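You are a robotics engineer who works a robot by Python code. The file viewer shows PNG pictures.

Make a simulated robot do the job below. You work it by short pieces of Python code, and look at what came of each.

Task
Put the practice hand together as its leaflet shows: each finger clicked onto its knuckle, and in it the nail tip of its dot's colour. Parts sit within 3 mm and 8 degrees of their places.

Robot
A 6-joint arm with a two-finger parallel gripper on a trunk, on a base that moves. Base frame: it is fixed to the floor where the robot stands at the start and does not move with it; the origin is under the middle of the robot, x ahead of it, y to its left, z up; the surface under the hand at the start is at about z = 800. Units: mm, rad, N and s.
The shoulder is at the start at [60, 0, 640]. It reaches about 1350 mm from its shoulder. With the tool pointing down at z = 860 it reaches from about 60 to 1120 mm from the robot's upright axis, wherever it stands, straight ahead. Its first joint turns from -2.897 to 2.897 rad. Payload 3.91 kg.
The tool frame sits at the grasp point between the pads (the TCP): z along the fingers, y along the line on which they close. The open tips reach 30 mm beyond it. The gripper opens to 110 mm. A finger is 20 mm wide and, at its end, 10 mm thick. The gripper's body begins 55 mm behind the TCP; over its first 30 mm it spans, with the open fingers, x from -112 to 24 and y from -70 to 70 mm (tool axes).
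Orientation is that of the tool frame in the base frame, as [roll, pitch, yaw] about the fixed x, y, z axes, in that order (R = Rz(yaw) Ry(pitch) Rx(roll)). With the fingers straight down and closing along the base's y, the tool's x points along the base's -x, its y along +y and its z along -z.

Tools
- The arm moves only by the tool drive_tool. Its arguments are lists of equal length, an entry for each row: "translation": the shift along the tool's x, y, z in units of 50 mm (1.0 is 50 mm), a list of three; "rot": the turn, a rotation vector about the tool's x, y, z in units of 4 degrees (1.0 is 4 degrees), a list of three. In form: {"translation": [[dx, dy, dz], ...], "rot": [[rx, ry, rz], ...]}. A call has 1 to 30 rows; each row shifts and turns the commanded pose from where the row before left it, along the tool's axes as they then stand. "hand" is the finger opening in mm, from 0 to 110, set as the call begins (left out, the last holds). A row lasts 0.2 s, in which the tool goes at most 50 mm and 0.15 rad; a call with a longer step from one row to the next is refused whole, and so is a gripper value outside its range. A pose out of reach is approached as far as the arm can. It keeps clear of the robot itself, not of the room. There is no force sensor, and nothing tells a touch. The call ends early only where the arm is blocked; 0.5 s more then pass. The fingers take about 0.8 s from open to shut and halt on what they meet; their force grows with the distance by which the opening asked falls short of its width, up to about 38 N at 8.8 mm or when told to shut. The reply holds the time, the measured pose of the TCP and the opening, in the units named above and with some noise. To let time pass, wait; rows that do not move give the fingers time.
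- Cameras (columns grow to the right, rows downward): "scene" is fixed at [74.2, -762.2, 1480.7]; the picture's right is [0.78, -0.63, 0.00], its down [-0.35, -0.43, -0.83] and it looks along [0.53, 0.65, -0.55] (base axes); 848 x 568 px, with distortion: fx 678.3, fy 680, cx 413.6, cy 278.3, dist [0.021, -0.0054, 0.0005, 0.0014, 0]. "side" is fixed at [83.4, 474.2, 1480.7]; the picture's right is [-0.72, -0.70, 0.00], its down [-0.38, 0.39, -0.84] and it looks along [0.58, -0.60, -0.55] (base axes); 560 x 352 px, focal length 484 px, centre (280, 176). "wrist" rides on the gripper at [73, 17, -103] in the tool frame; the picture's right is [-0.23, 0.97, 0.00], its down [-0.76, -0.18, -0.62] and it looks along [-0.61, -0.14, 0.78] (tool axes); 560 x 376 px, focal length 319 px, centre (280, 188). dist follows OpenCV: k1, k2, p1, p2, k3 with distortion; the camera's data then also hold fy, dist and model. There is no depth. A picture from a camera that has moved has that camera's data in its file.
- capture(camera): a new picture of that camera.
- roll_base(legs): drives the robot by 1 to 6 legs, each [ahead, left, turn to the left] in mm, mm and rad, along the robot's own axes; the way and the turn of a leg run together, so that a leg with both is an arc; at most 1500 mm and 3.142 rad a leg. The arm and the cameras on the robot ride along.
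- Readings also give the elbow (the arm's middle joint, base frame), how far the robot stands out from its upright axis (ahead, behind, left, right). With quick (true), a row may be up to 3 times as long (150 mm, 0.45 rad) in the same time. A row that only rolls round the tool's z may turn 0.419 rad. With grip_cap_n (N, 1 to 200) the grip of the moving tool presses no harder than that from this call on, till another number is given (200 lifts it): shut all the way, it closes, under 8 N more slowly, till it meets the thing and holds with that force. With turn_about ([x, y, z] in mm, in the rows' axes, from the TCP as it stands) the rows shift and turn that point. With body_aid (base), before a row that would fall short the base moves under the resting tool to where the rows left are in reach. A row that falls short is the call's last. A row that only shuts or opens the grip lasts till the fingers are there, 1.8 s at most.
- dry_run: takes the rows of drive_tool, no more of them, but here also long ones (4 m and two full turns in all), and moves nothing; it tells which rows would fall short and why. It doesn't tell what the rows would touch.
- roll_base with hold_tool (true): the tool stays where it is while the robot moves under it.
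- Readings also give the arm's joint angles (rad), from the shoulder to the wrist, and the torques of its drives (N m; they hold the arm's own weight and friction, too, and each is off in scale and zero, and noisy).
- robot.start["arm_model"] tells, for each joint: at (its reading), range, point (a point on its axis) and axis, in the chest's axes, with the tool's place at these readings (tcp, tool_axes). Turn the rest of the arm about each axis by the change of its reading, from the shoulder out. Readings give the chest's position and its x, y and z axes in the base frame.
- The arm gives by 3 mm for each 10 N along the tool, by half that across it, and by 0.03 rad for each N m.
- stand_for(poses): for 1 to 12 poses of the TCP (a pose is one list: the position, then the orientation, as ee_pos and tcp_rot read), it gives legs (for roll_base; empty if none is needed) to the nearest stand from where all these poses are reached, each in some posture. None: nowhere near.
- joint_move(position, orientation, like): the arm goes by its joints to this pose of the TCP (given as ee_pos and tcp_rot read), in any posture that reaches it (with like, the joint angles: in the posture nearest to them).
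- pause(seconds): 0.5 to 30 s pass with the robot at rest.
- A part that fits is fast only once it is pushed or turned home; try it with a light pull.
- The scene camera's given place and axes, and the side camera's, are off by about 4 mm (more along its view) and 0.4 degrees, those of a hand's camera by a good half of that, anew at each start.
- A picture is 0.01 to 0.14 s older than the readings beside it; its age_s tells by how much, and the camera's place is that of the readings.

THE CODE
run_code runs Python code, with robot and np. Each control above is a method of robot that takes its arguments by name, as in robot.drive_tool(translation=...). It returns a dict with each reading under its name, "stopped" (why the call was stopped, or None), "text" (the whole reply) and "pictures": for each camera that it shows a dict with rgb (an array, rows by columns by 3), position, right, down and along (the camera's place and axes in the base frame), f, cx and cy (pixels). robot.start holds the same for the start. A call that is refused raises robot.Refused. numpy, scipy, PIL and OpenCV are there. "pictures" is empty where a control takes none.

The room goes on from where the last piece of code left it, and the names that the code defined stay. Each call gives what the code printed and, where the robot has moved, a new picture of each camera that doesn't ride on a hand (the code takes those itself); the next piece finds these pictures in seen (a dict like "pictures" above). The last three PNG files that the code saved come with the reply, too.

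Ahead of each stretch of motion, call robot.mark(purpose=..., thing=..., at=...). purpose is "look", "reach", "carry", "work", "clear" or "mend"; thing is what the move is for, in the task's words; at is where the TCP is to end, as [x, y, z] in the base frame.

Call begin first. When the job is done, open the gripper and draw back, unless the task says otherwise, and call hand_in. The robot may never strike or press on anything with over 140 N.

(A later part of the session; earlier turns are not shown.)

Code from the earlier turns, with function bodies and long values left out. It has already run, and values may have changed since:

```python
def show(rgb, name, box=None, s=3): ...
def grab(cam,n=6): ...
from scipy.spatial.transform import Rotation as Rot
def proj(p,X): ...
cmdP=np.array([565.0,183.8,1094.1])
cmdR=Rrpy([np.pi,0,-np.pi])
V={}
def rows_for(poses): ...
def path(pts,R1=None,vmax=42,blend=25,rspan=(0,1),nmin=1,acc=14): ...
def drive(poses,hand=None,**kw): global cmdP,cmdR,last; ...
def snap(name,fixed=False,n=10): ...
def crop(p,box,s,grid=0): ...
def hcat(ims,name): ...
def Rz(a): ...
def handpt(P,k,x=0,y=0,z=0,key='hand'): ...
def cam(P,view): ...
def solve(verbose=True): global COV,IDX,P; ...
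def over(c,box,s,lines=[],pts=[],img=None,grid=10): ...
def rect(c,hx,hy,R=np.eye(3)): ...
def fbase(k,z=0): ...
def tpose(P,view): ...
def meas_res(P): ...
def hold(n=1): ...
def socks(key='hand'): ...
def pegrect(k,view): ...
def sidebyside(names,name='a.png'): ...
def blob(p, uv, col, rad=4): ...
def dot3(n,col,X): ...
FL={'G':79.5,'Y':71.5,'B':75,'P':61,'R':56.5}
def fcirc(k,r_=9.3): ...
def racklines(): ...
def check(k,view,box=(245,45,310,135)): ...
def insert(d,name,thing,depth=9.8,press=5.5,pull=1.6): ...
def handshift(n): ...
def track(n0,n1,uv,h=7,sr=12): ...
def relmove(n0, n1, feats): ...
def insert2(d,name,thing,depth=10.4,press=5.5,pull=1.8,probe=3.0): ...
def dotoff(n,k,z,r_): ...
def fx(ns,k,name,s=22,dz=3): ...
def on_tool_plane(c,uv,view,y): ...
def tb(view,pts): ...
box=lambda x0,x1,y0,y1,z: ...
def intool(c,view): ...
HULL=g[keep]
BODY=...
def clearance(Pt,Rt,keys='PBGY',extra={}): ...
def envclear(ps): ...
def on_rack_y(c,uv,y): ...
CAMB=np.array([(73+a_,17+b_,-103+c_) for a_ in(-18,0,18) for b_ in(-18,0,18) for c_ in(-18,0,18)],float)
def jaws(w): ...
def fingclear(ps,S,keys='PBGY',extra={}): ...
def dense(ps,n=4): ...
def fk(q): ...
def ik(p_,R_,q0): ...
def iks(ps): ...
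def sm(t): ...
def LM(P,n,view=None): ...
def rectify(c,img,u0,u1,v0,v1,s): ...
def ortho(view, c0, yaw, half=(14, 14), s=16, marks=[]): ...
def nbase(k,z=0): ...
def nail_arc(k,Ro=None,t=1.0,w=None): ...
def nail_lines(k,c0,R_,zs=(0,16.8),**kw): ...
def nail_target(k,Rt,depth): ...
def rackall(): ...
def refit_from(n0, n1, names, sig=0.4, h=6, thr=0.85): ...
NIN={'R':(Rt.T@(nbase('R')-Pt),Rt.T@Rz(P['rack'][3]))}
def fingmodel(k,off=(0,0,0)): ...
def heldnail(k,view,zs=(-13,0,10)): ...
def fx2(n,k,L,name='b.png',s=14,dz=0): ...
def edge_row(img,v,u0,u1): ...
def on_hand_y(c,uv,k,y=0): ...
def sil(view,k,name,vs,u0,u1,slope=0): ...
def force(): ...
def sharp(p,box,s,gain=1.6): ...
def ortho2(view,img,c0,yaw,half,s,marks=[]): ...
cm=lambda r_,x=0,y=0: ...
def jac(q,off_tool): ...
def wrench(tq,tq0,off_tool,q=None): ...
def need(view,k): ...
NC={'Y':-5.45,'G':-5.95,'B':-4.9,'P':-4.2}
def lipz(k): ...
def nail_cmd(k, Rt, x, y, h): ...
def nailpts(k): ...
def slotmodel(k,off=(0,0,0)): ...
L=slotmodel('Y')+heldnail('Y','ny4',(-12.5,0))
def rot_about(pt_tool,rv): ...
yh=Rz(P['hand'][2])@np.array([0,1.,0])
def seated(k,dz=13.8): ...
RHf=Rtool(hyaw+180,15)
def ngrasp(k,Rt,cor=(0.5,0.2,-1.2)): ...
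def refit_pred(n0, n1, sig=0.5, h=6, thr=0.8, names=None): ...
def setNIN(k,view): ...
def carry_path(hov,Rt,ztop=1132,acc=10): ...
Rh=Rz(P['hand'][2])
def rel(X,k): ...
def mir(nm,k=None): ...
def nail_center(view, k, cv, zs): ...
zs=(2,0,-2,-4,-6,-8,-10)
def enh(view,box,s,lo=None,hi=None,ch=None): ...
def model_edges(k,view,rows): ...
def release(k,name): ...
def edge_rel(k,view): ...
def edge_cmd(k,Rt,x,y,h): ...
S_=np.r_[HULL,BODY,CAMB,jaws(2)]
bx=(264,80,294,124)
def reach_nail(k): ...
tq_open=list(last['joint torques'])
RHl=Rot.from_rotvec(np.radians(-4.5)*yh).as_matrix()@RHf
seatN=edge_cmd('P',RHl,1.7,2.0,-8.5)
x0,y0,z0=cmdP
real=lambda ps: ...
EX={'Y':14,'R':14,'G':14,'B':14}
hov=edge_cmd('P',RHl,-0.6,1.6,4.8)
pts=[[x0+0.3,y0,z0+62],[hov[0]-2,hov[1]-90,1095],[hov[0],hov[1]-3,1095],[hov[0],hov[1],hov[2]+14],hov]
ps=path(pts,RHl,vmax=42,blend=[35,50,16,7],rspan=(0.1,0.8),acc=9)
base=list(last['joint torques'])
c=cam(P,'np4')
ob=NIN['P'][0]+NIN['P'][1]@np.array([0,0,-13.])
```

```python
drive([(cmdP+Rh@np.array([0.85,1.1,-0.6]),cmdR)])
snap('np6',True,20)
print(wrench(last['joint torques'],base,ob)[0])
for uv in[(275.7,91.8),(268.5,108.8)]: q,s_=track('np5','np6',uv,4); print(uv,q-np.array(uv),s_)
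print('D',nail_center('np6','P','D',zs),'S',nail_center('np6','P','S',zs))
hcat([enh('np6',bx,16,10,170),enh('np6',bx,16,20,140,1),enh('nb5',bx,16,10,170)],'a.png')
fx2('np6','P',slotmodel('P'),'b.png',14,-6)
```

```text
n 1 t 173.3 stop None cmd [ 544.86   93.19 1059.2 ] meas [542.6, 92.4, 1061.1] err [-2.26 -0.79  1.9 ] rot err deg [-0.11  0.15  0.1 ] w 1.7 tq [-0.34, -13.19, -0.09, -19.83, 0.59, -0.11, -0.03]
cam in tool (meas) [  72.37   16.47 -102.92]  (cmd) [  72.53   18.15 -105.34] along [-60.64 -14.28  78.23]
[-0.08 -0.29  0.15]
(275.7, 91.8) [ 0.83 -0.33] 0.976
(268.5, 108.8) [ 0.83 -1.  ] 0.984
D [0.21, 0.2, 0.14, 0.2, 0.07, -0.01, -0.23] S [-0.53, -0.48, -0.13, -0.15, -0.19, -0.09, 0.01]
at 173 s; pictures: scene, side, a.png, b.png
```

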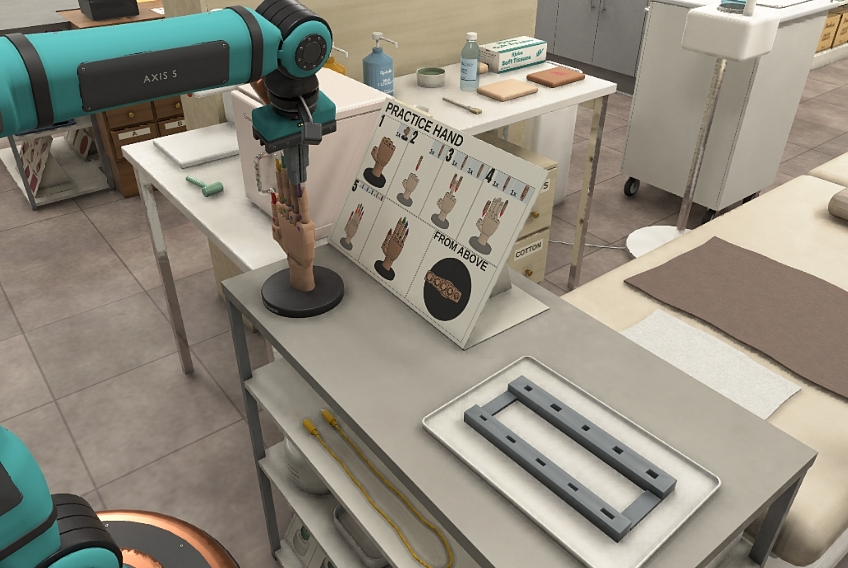

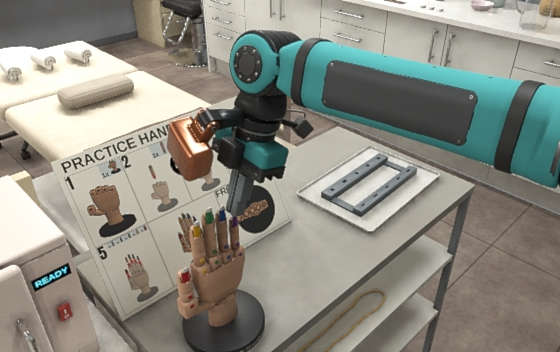

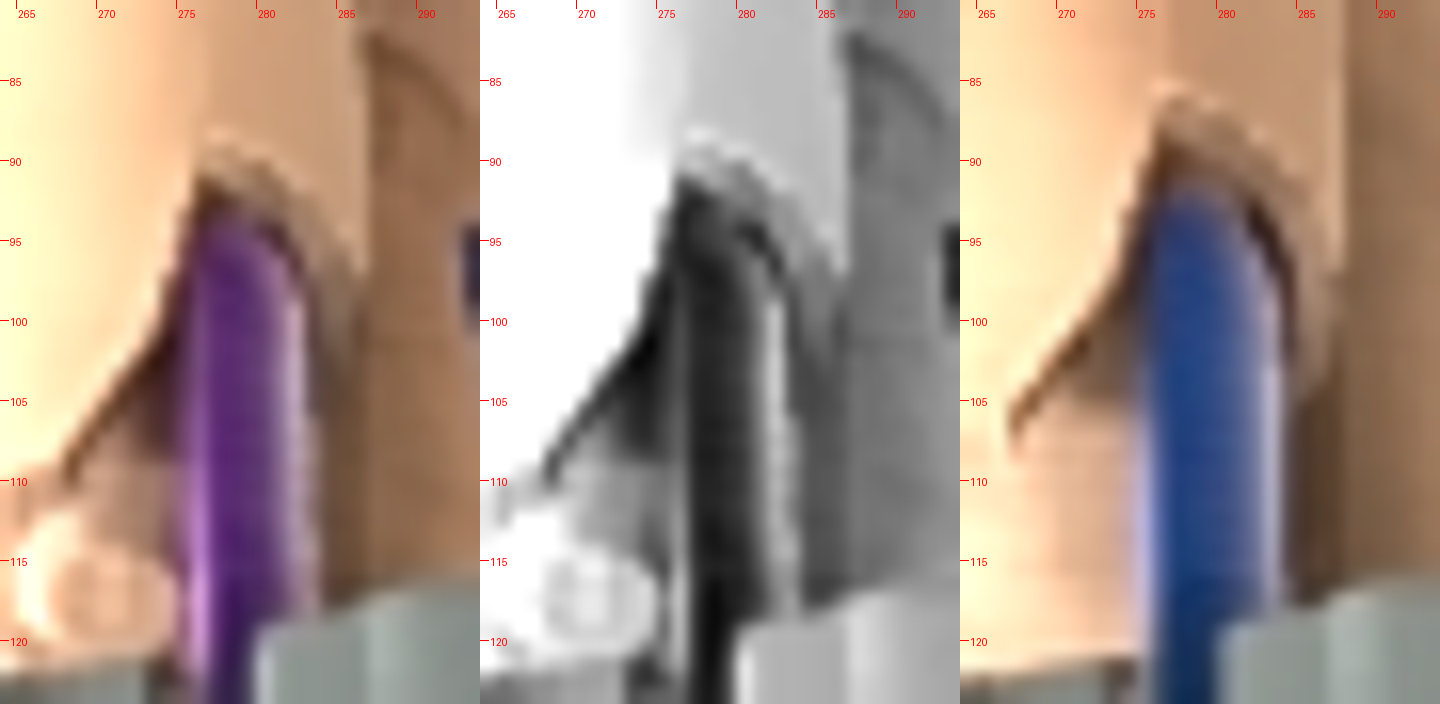

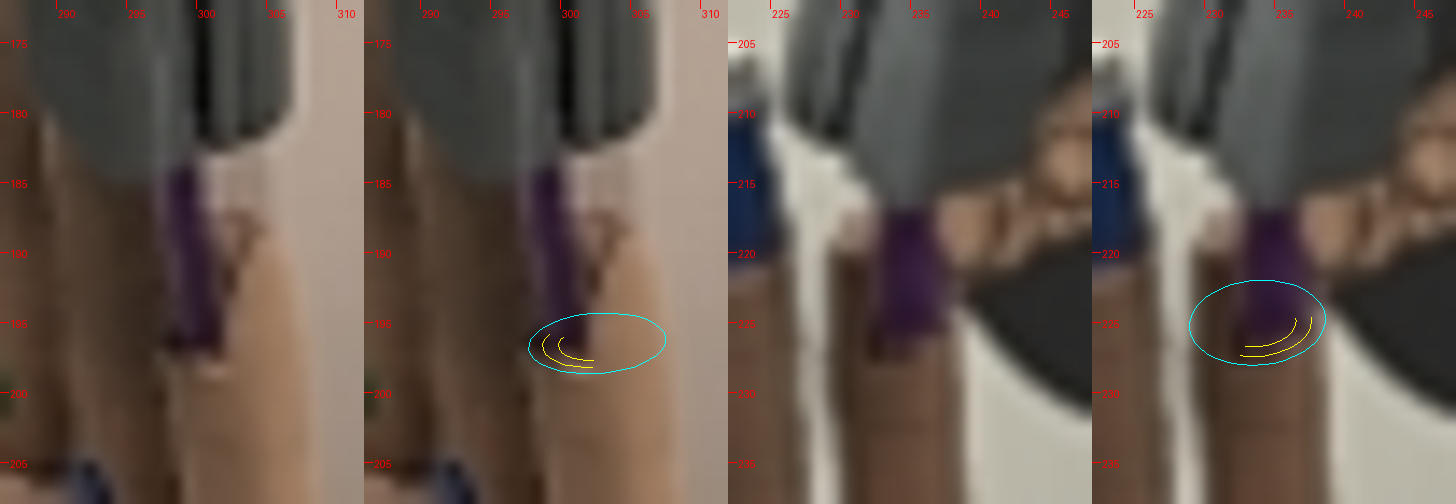

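```python
base3=list(last['joint torques'])
robot.mark(purpose='work',thing='purple nail tip into the little finger',at=[float(x) for x in cmdP+[0,0.2,-11.5]])
drive([(cmdP+Rh@np.array([0.05,0.2,-1.3]),cmdR),(cmdP+Rh@np.array([0.05,0.25,-3.6]),cmdR)])
snap('np7',True,20)
print(wrench(last['joint torques'],base3,ob)[0])
for uv in[(276.5,91.3),(269.3,107.8)]: q,s_=track('np6','np7',uv,4); print(uv,q-np.array(uv),s_)
print('D',nail_center('np7','P','D',zs),'S',nail_center('np7','P','S',zs))
hcat([enh('np6',bx,16,10,170),enh('np7',bx,16,10,170),enh('np7',bx,16,20,140,1)],'a.png')
```

```text
n 2 t 174.1 stop None cmd [ 544.93   93.44 1055.6 ] meas [543.7, 93.4, 1057.2] err [-1.23 -0.04  1.6 ] rot err deg [-0.11  0.15  0.1 ] w 1.7 tq [-0.31, -13.08, -0.19, -19.75, 0.58, -0.18, -0.08]
cam in tool (meas) [  71.64   16.85 -103.38]  (cmd) [  71.13   17.56 -105.23] along [-60.81 -14.31  78.09]
[-0.28 -0.01  0.17]
(276.5, 91.3) [0.   0.67] 0.966
(269.3, 107.8) [-0.17  2.67] 0.976
D [0.11, -0.37, -0.64, -0.65, -0.75, -0.75, -0.84] S [-0.65, -0.69, -0.42, -0.39, -0.41, -0.23, -0.34]
at 174 s; pictures: scene, side, a.png
```

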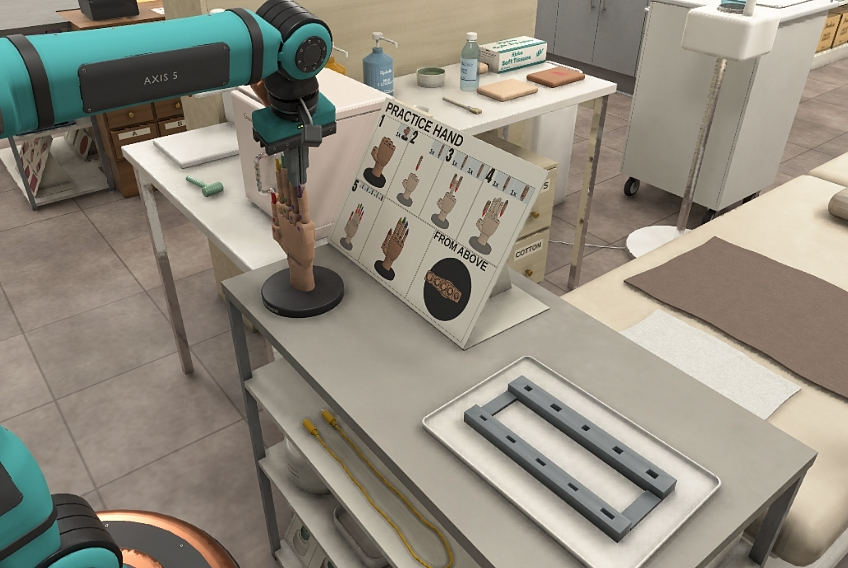

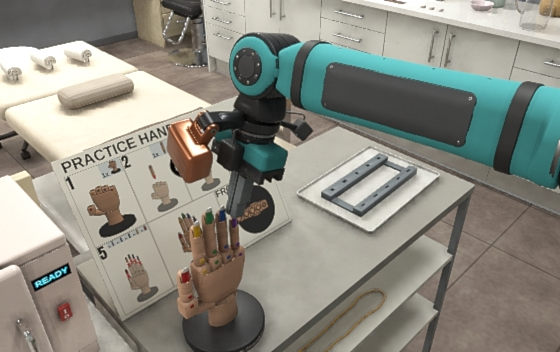

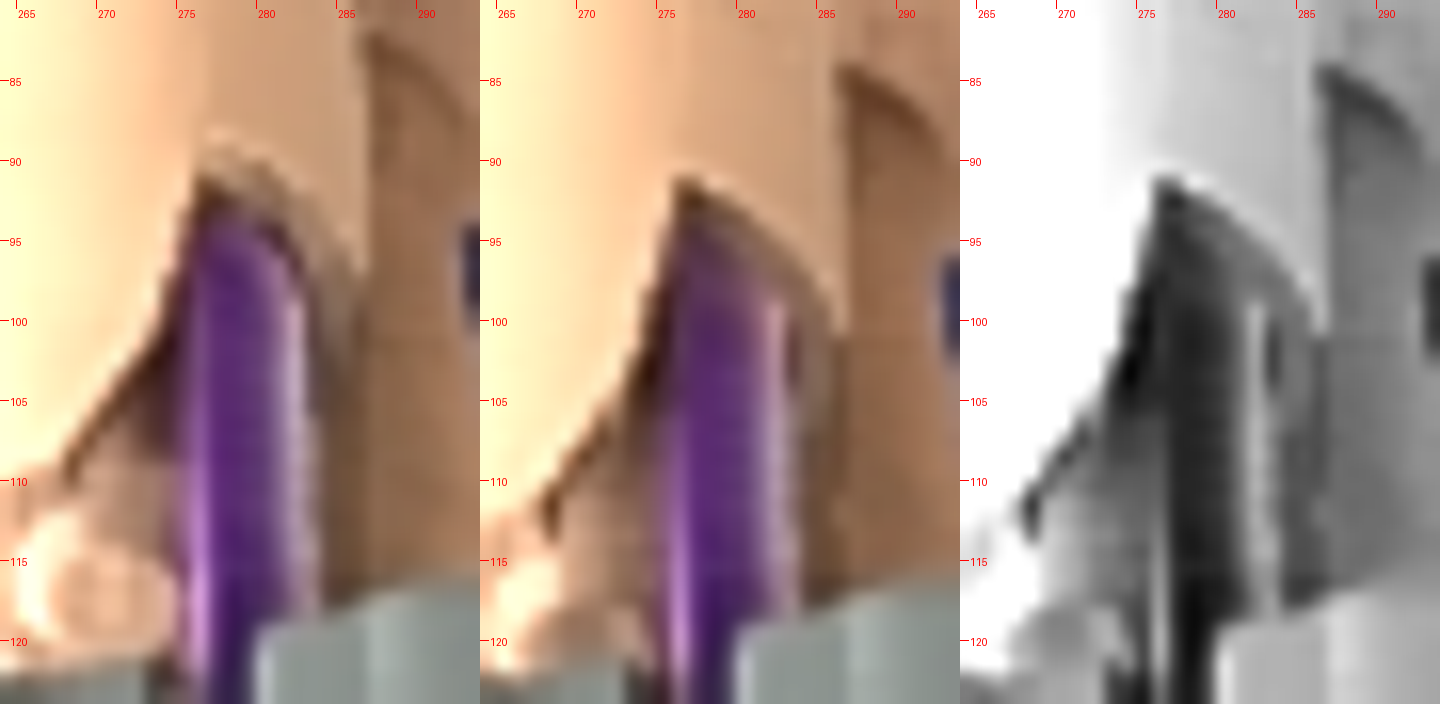

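```python
ims=[]
for v in('np6','np7'):
    ims+=[crop(V[v+'_s'],(292,180,312,206),18,5),crop(V[v+'_d'],(224,210,244,236),18,5)]
hcat(ims,'b.png')
print(edge_rel('P','np6'),edge_rel('P','np7'))
for a_,b_ in(('np4','np5'),('np5','np6'),('np6','np7')):
    dS=track(a_+'_s',b_+'_s',(297,150),12,5)[0]-[297,150]; dD=track(a_+'_d',b_+'_d',(240,190),12,5)[0]-[240,190]
    X=V[a_]['cmdP']; Jm=np.vstack([np.array([(proj(cam(P,cv),X+d)-proj(cam(P,cv),X))[0] for d in np.eye(3)]).T for cv in 'SD'])
    print(a_,b_,np.linalg.lstsq(Jm,np.r_[dS,dD],rcond=None)[0],V[b_]['cmdP']-V[a_]['cmdP'])
```

```text
[1.95 1.5  2.4 ] [ 2.    1.75 -1.2 ]
np4 np5 [ 1.05 -2.81 -1.27] [ 1.64 -1.28 -1.8 ]
np5 np6 [ 0.96  1.11 -1.02] [ 0.9   1.06 -0.6 ]
np6 np7 [ 0.14 -0.13 -2.52] [ 0.06  0.25 -3.6 ]
at 174 s; pictures: b.png
```

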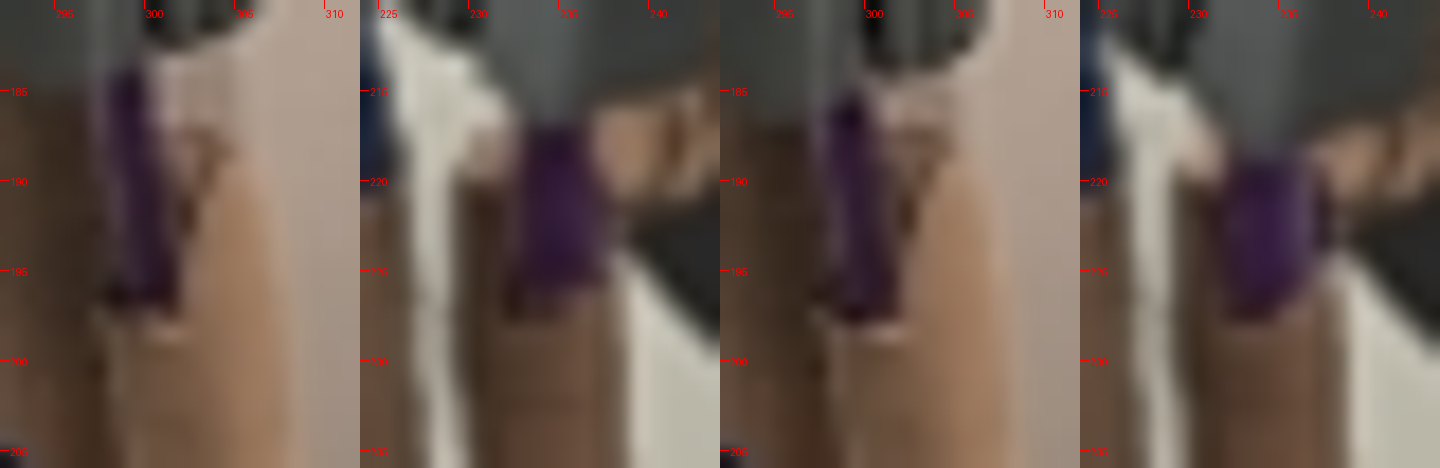

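```python
drive([(cmdP+Rh@np.array([0,-0.2,-3.2]),cmdR)])
snap('np8',True,20)
F=wrench(last['joint torques'],base3,ob)[0]; print(F)
for uv in[(276.8,92.3),(269.3,110.4),(287,85)]: q,s_=track('np7','np8',uv,4); print(uv,q-np.array(uv),s_)
print('D',nail_center('np8','P','D',zs),'S',nail_center('np8','P','S',zs))
if F[2]<2.5:
    drive([(cmdP+Rh@np.array([0,0.24*F[1],-3.4]),cmdR),(cmdP+Rh@np.array([0,0.24*F[1],-6.0]),cmdR)])
    snap('np9',True,20); print(wrench(last['joint torques'],base3,ob)[0],edge_rel('P','np9'))
    for uv in[(276.8,96.3),(287,88)]: q,s_=track('np8','np9',uv,4); print(uv,q-np.array(uv),s_)
    hcat([enh('np7',bx,16,10,170),enh('np8',bx,16,10,170),enh('np9',bx,16,10,170)],'a.png'); handshift('np9')
else: hcat([enh('np7',bx,16,10,170),enh('np8',bx,16,10,170)],'a.png')
```

```text
n 1 t 174.6 stop None cmd [ 544.92   93.24 1052.4 ] meas [542.7, 92.8, 1055.9] err [-2.22 -0.44  3.5 ] rot err deg [-0.11  0.15  0.1 ] w 1.7 tq [0.28, -12.84, -0.37, -19.76, 0.3, -0.21, -0.01]
cam in tool (meas) [  73.19   15.56 -102.76]  (cmd) [  72.6    17.09 -106.63] along [-60.95 -14.14  78.02]
[-0.48  1.06  0.32]
(276.8, 92.3) [0.67 5.  ] 0.951
(269.3, 110.4) [0.33 5.17] 0.981
(287, 85) [0.67 3.17] 0.942
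D [0.89, -0.18, -0.4, -0.31, -0.07, -0.1, -0.37] S [1.32, -0.12, -0.06, -0.01, -0.06, -0.03, -0.19]
n 2 t 175.3 stop None cmd [ 544.93   93.5  1046.4 ] meas [542.3, 93.2, 1050.5] err [-2.63 -0.3   4.1 ] rot err deg [-0.06 -0.01  0.17] w 1.7 tq [0.37, -11.87, -0.36, -17.61, 0.27, 0.23, -0.05]
cam in tool (meas) [  72.82   15.4  -103.34]  (cmd) [  72.09   17.42 -107.66] along [-60.73 -14.28  78.16]
[0.91 0.76 3.36] [  2.     1.81 -10.4 ]
(276.8, 96.3) [-0.67  6.  ] 0.974
(287, 88) [-0.67  4.83] 0.958
P [-0.09  0.1 ] B [-0.04  0.06] G [-0.3   0.06] Y [-0.19  0.04] R [-0.16 -0.11]
at 175 s; pictures: scene, side, a.png
```

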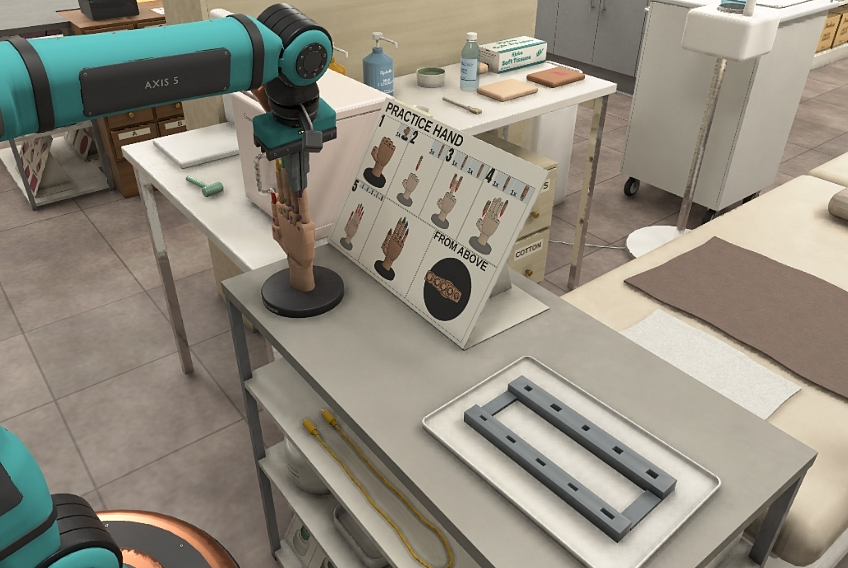

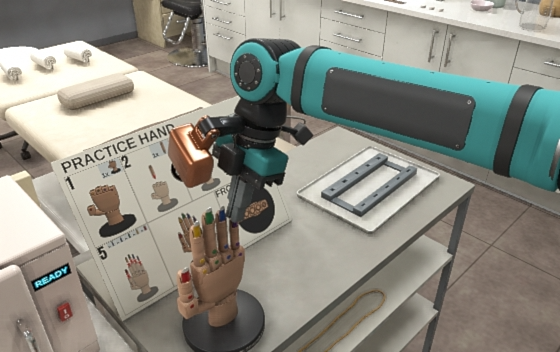

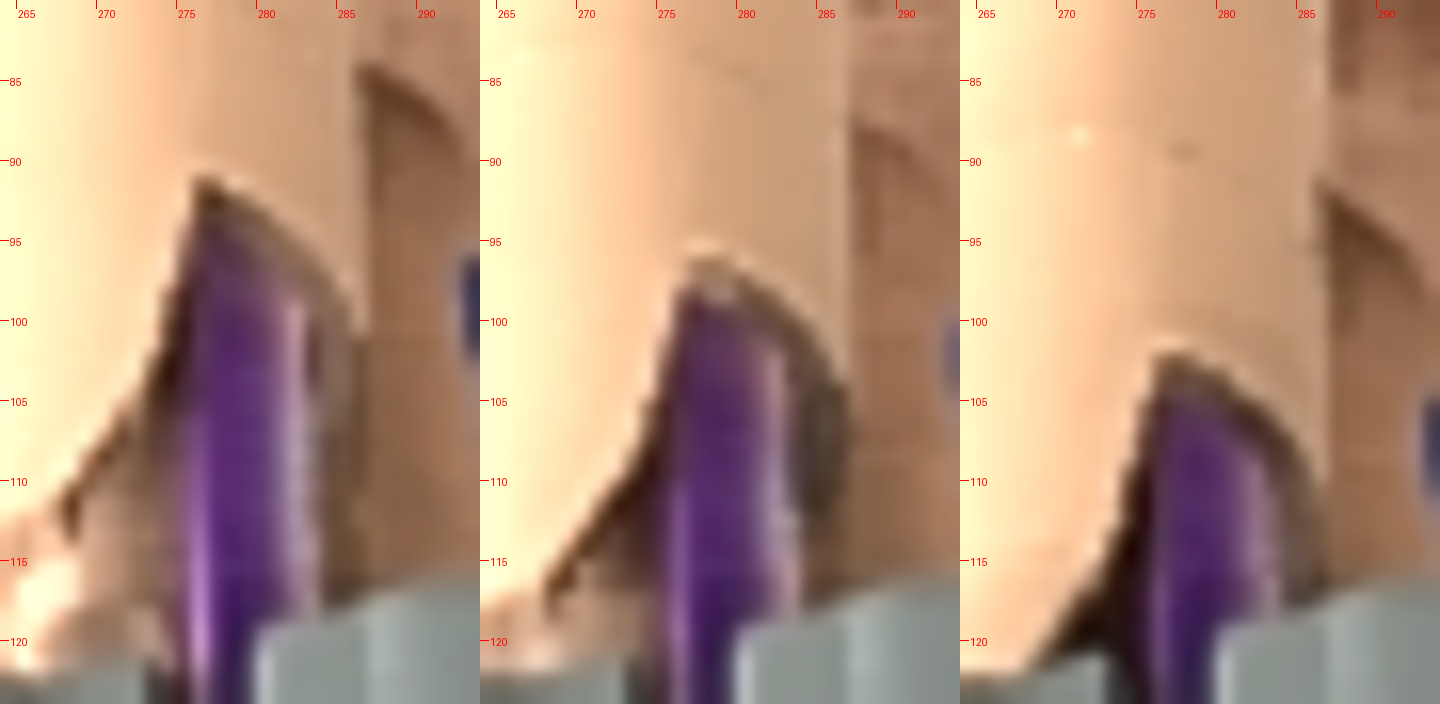

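```python
p0=cmdP.copy(); end=np.array([490.,10.,1150.])
robot.mark(purpose='clear',thing='purple nail tip',at=[float(x) for x in end])
pre=[(p0+[0,0,1.3],cmdR),(p0+[0,0,1.6],cmdR),(p0+[0,0,1.9],cmdR)]
sv=cmdP.copy(); cmdP=pre[-1][0].copy()
ps=pre+path([p0+[0,-5,52],end],RHf,vmax=36,blend=[22],rspan=(0.35,1),acc=10); cmdP=sv
print([p_.round(0) for p_,_ in ps])
print(fingclear(real(dense(ps)),np.r_[HULL,BODY,CAMB,jaws(30)],'BGYR',EX),envclear(dense(ps)))
T,Q=rows_for(ps); print(robot.dry_run(translation=T,rot=Q)['text'])
drive(ps,hand=30)
snap('end',True,20); handshift('end')
V['end_s']=grab('scene',12); V['end_d']=grab('side',12)
L=sum([seated(k) for k in 'PBGYR'],[])
hcat([crop(V['end_d'],(168,198,252,310),8,10),over(cam(P,'D'),(168,198,252,310),8,L,img=V['end_d'],grid=10)],'a.png')
hcat([crop(V['end_s'],(262,144,322,256),8,10),over(cam(P,'S'),(262,144,322,256),8,L,img=V['end_s'],grid=10)],'b.png')
show(V['end']['rgb'],'c.png',None,2)
```

```text
[array([ 545.,   93., 1048.]), array([ 545.,   93., 1048.]), array([ 545.,   93., 1048.]), array([ 545.,   93., 1055.]), array([ 545.,   91., 1070.]), array([ 543.,   86., 1093.]), array([ 529.,   66., 1113.]), array([ 513.,   43., 1128.]), array([ 501.,   25., 1140.]), array([ 493.,   15., 1147.]), array([ 490.,   10., 1150.])]
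(8.0, 'B', 0) {'leaflet': (189.2, 0, 7), 'cabinet': (143.3, 0, 5)}
every row is in reach
n 11 t 177.9 stop None cmd [ 490.   10. 1150.] meas [488.3, 10.2, 1150.8] err [-1.7  0.2  0.8] rot err deg [ 0.11 -0.43  0.17] w 30.4 tq [0.34, -9.8, -0.27, -19.5, 0.47, 0.14, -0.05]
cam in tool (meas) [  73.18   17.22 -103.41]  (cmd) [  73.17   19.23 -103.88] along [-60.66 -14.22  78.22]
P [-0.07  0.08] B [-0.11  0.07] G [-0.33  0.12] Y [-0.18  0.03] R [-0.16 -0.11] 
Traceback (most recent call last):
  File "code136", line 12, in <module>
    L=sum([seated(k) for k in 'PBGYR'],[])
           ~~~~~~^^^
  File "code93", line 8, in seated
    top=FL[k]+dz; c0=handpt(P,k,NC[k],0,top-24.8)
                                ~~^^^
KeyError: 'R'
at 178 s; pictures: scene, side
```

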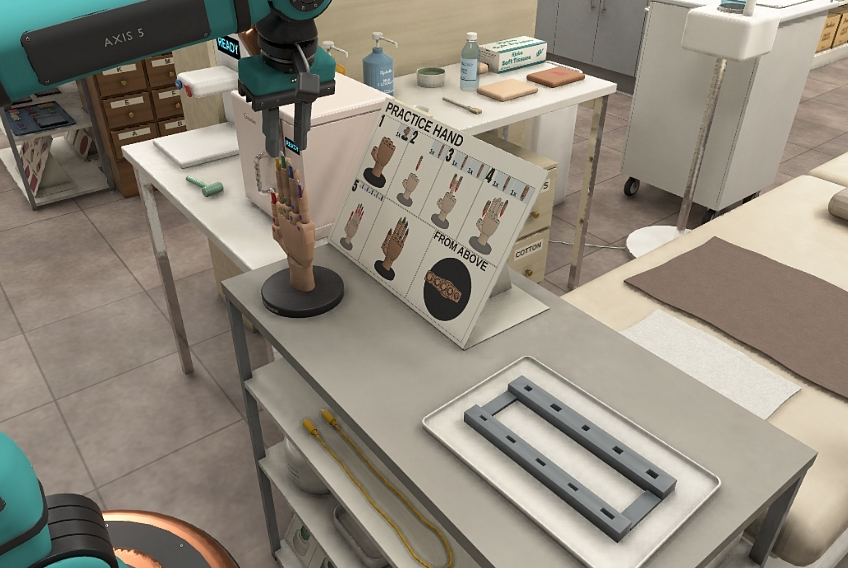

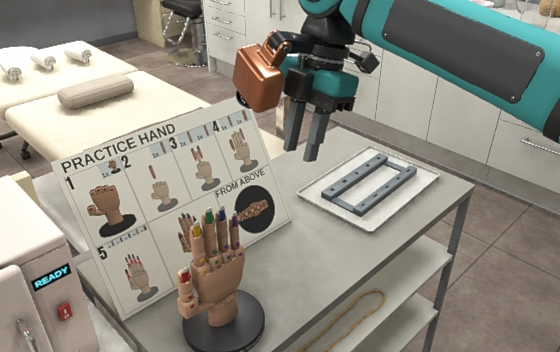

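```python
NC['R']=-6.7
L=sum([seated(k) for k in 'PBGYR'],[])
hcat([crop(V['end_d'],(168,198,252,310),8,10),over(cam(P,'D'),(168,198,252,310),8,L,img=V['end_d'],grid=10)],'a.png')
hcat([crop(V['end_s'],(262,144,322,256),8,10),over(cam(P,'S'),(262,144,322,256),8,L,img=V['end_s'],grid=10)],'b.png')
show(V['end']['rgb'],'c.png',None,2)
for k in 'PBGY': print(k,'D',nail_center('end',k,'D',(4,0,-4,-8)),'S',nail_center('end',k,'S',(4,0,-4,-8)))
```

```text
P D [0.09, -0.2, -0.3, -0.16] S [-0.34, -0.07, 0.05, 0.02]
B D [0.65, 0.34, 0.35, 0.14] S [-0.46, -0.29, -0.21, -0.23]
G D [0.29, 0.1, 0.12, -0.24] S [0.04, 0.36, 0.21, 0.27]
Y D [1.07, 0.1, 0.15, -0.08] S [0.07, 0.08, 0.21, 0.34]
at 178 s; pictures: a.png, b.png, c.png
```

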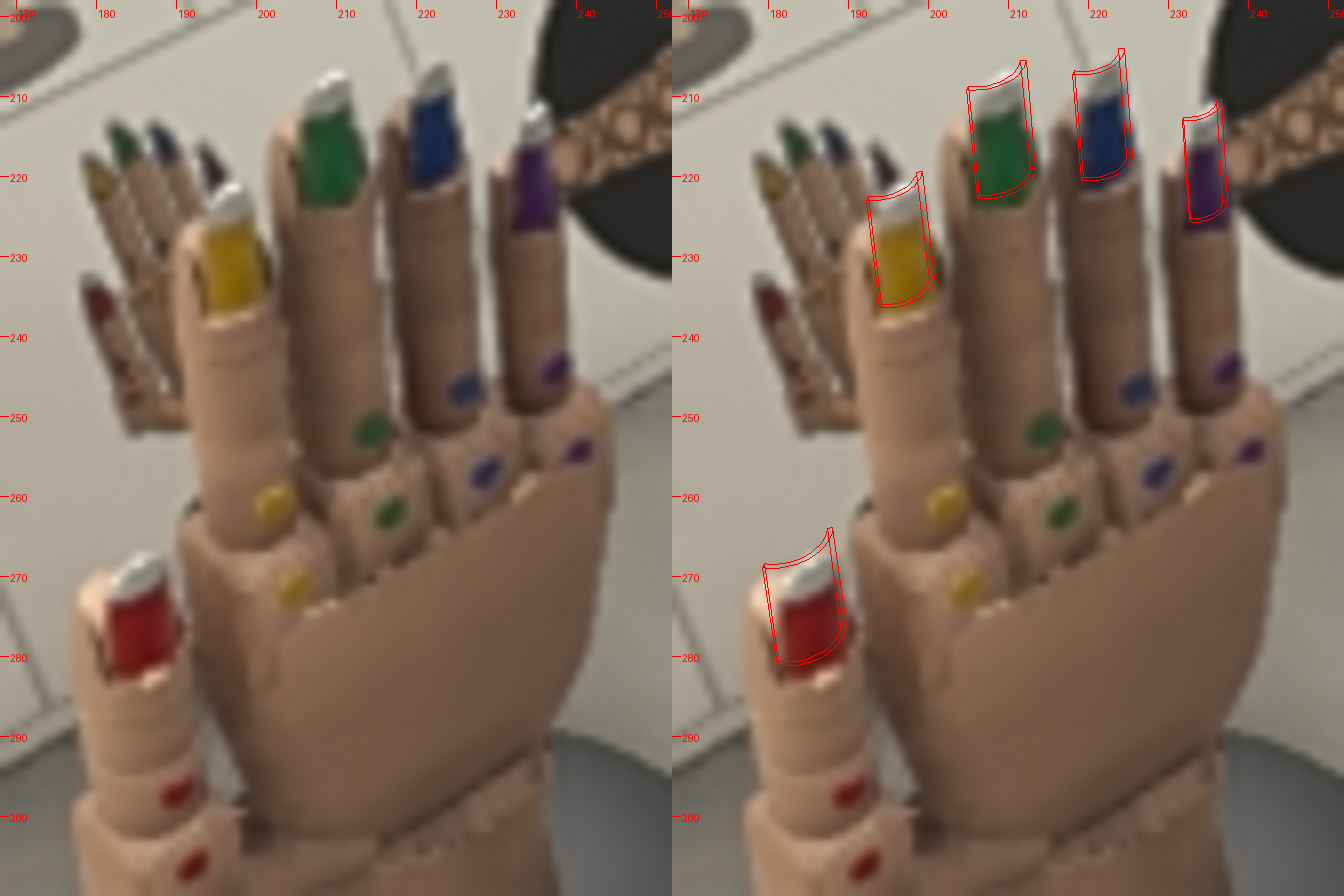

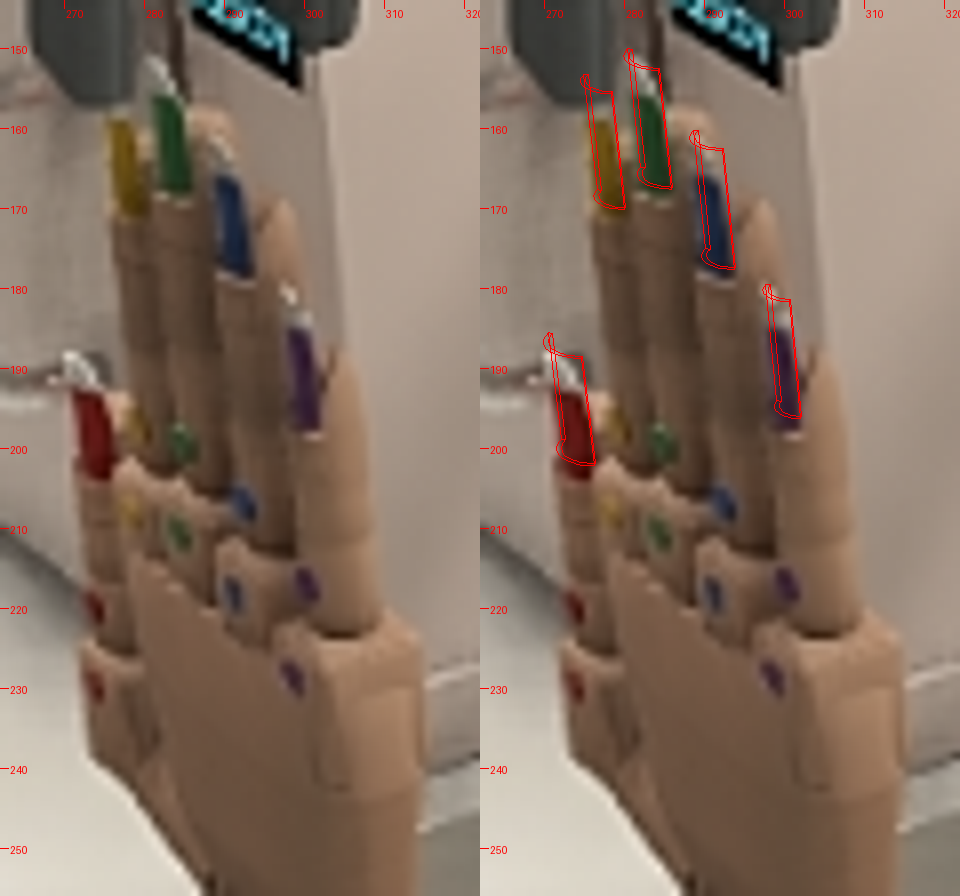

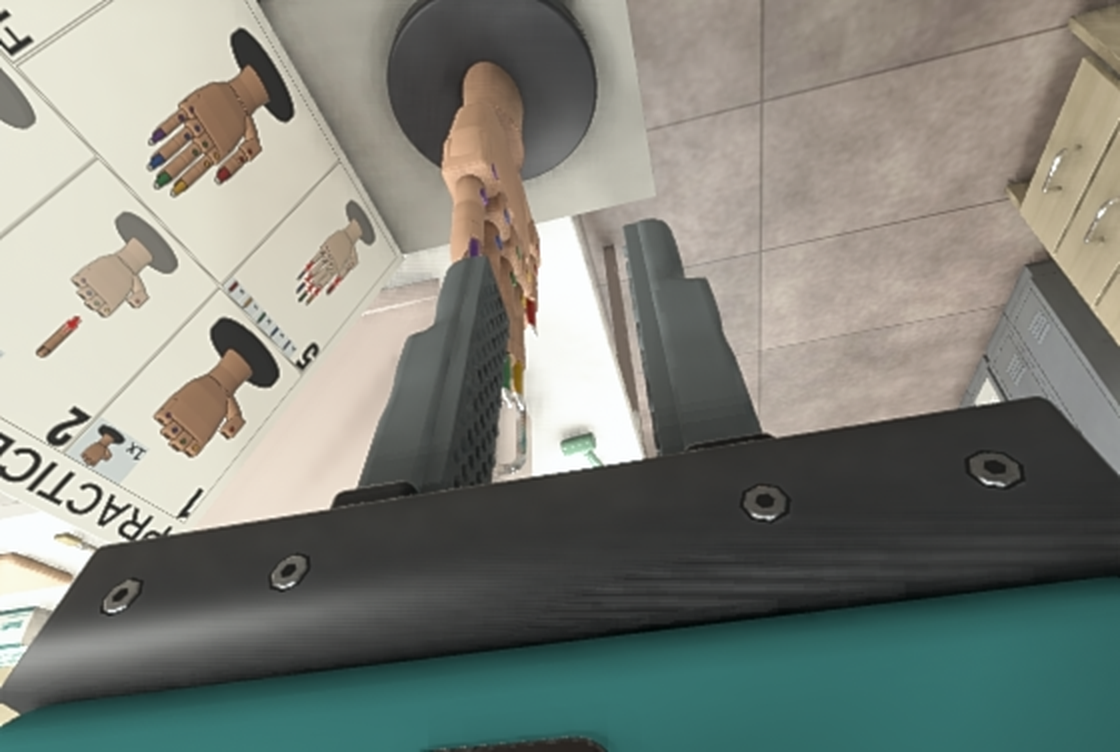

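Request:
hand_in()

```text
Handed in.
```

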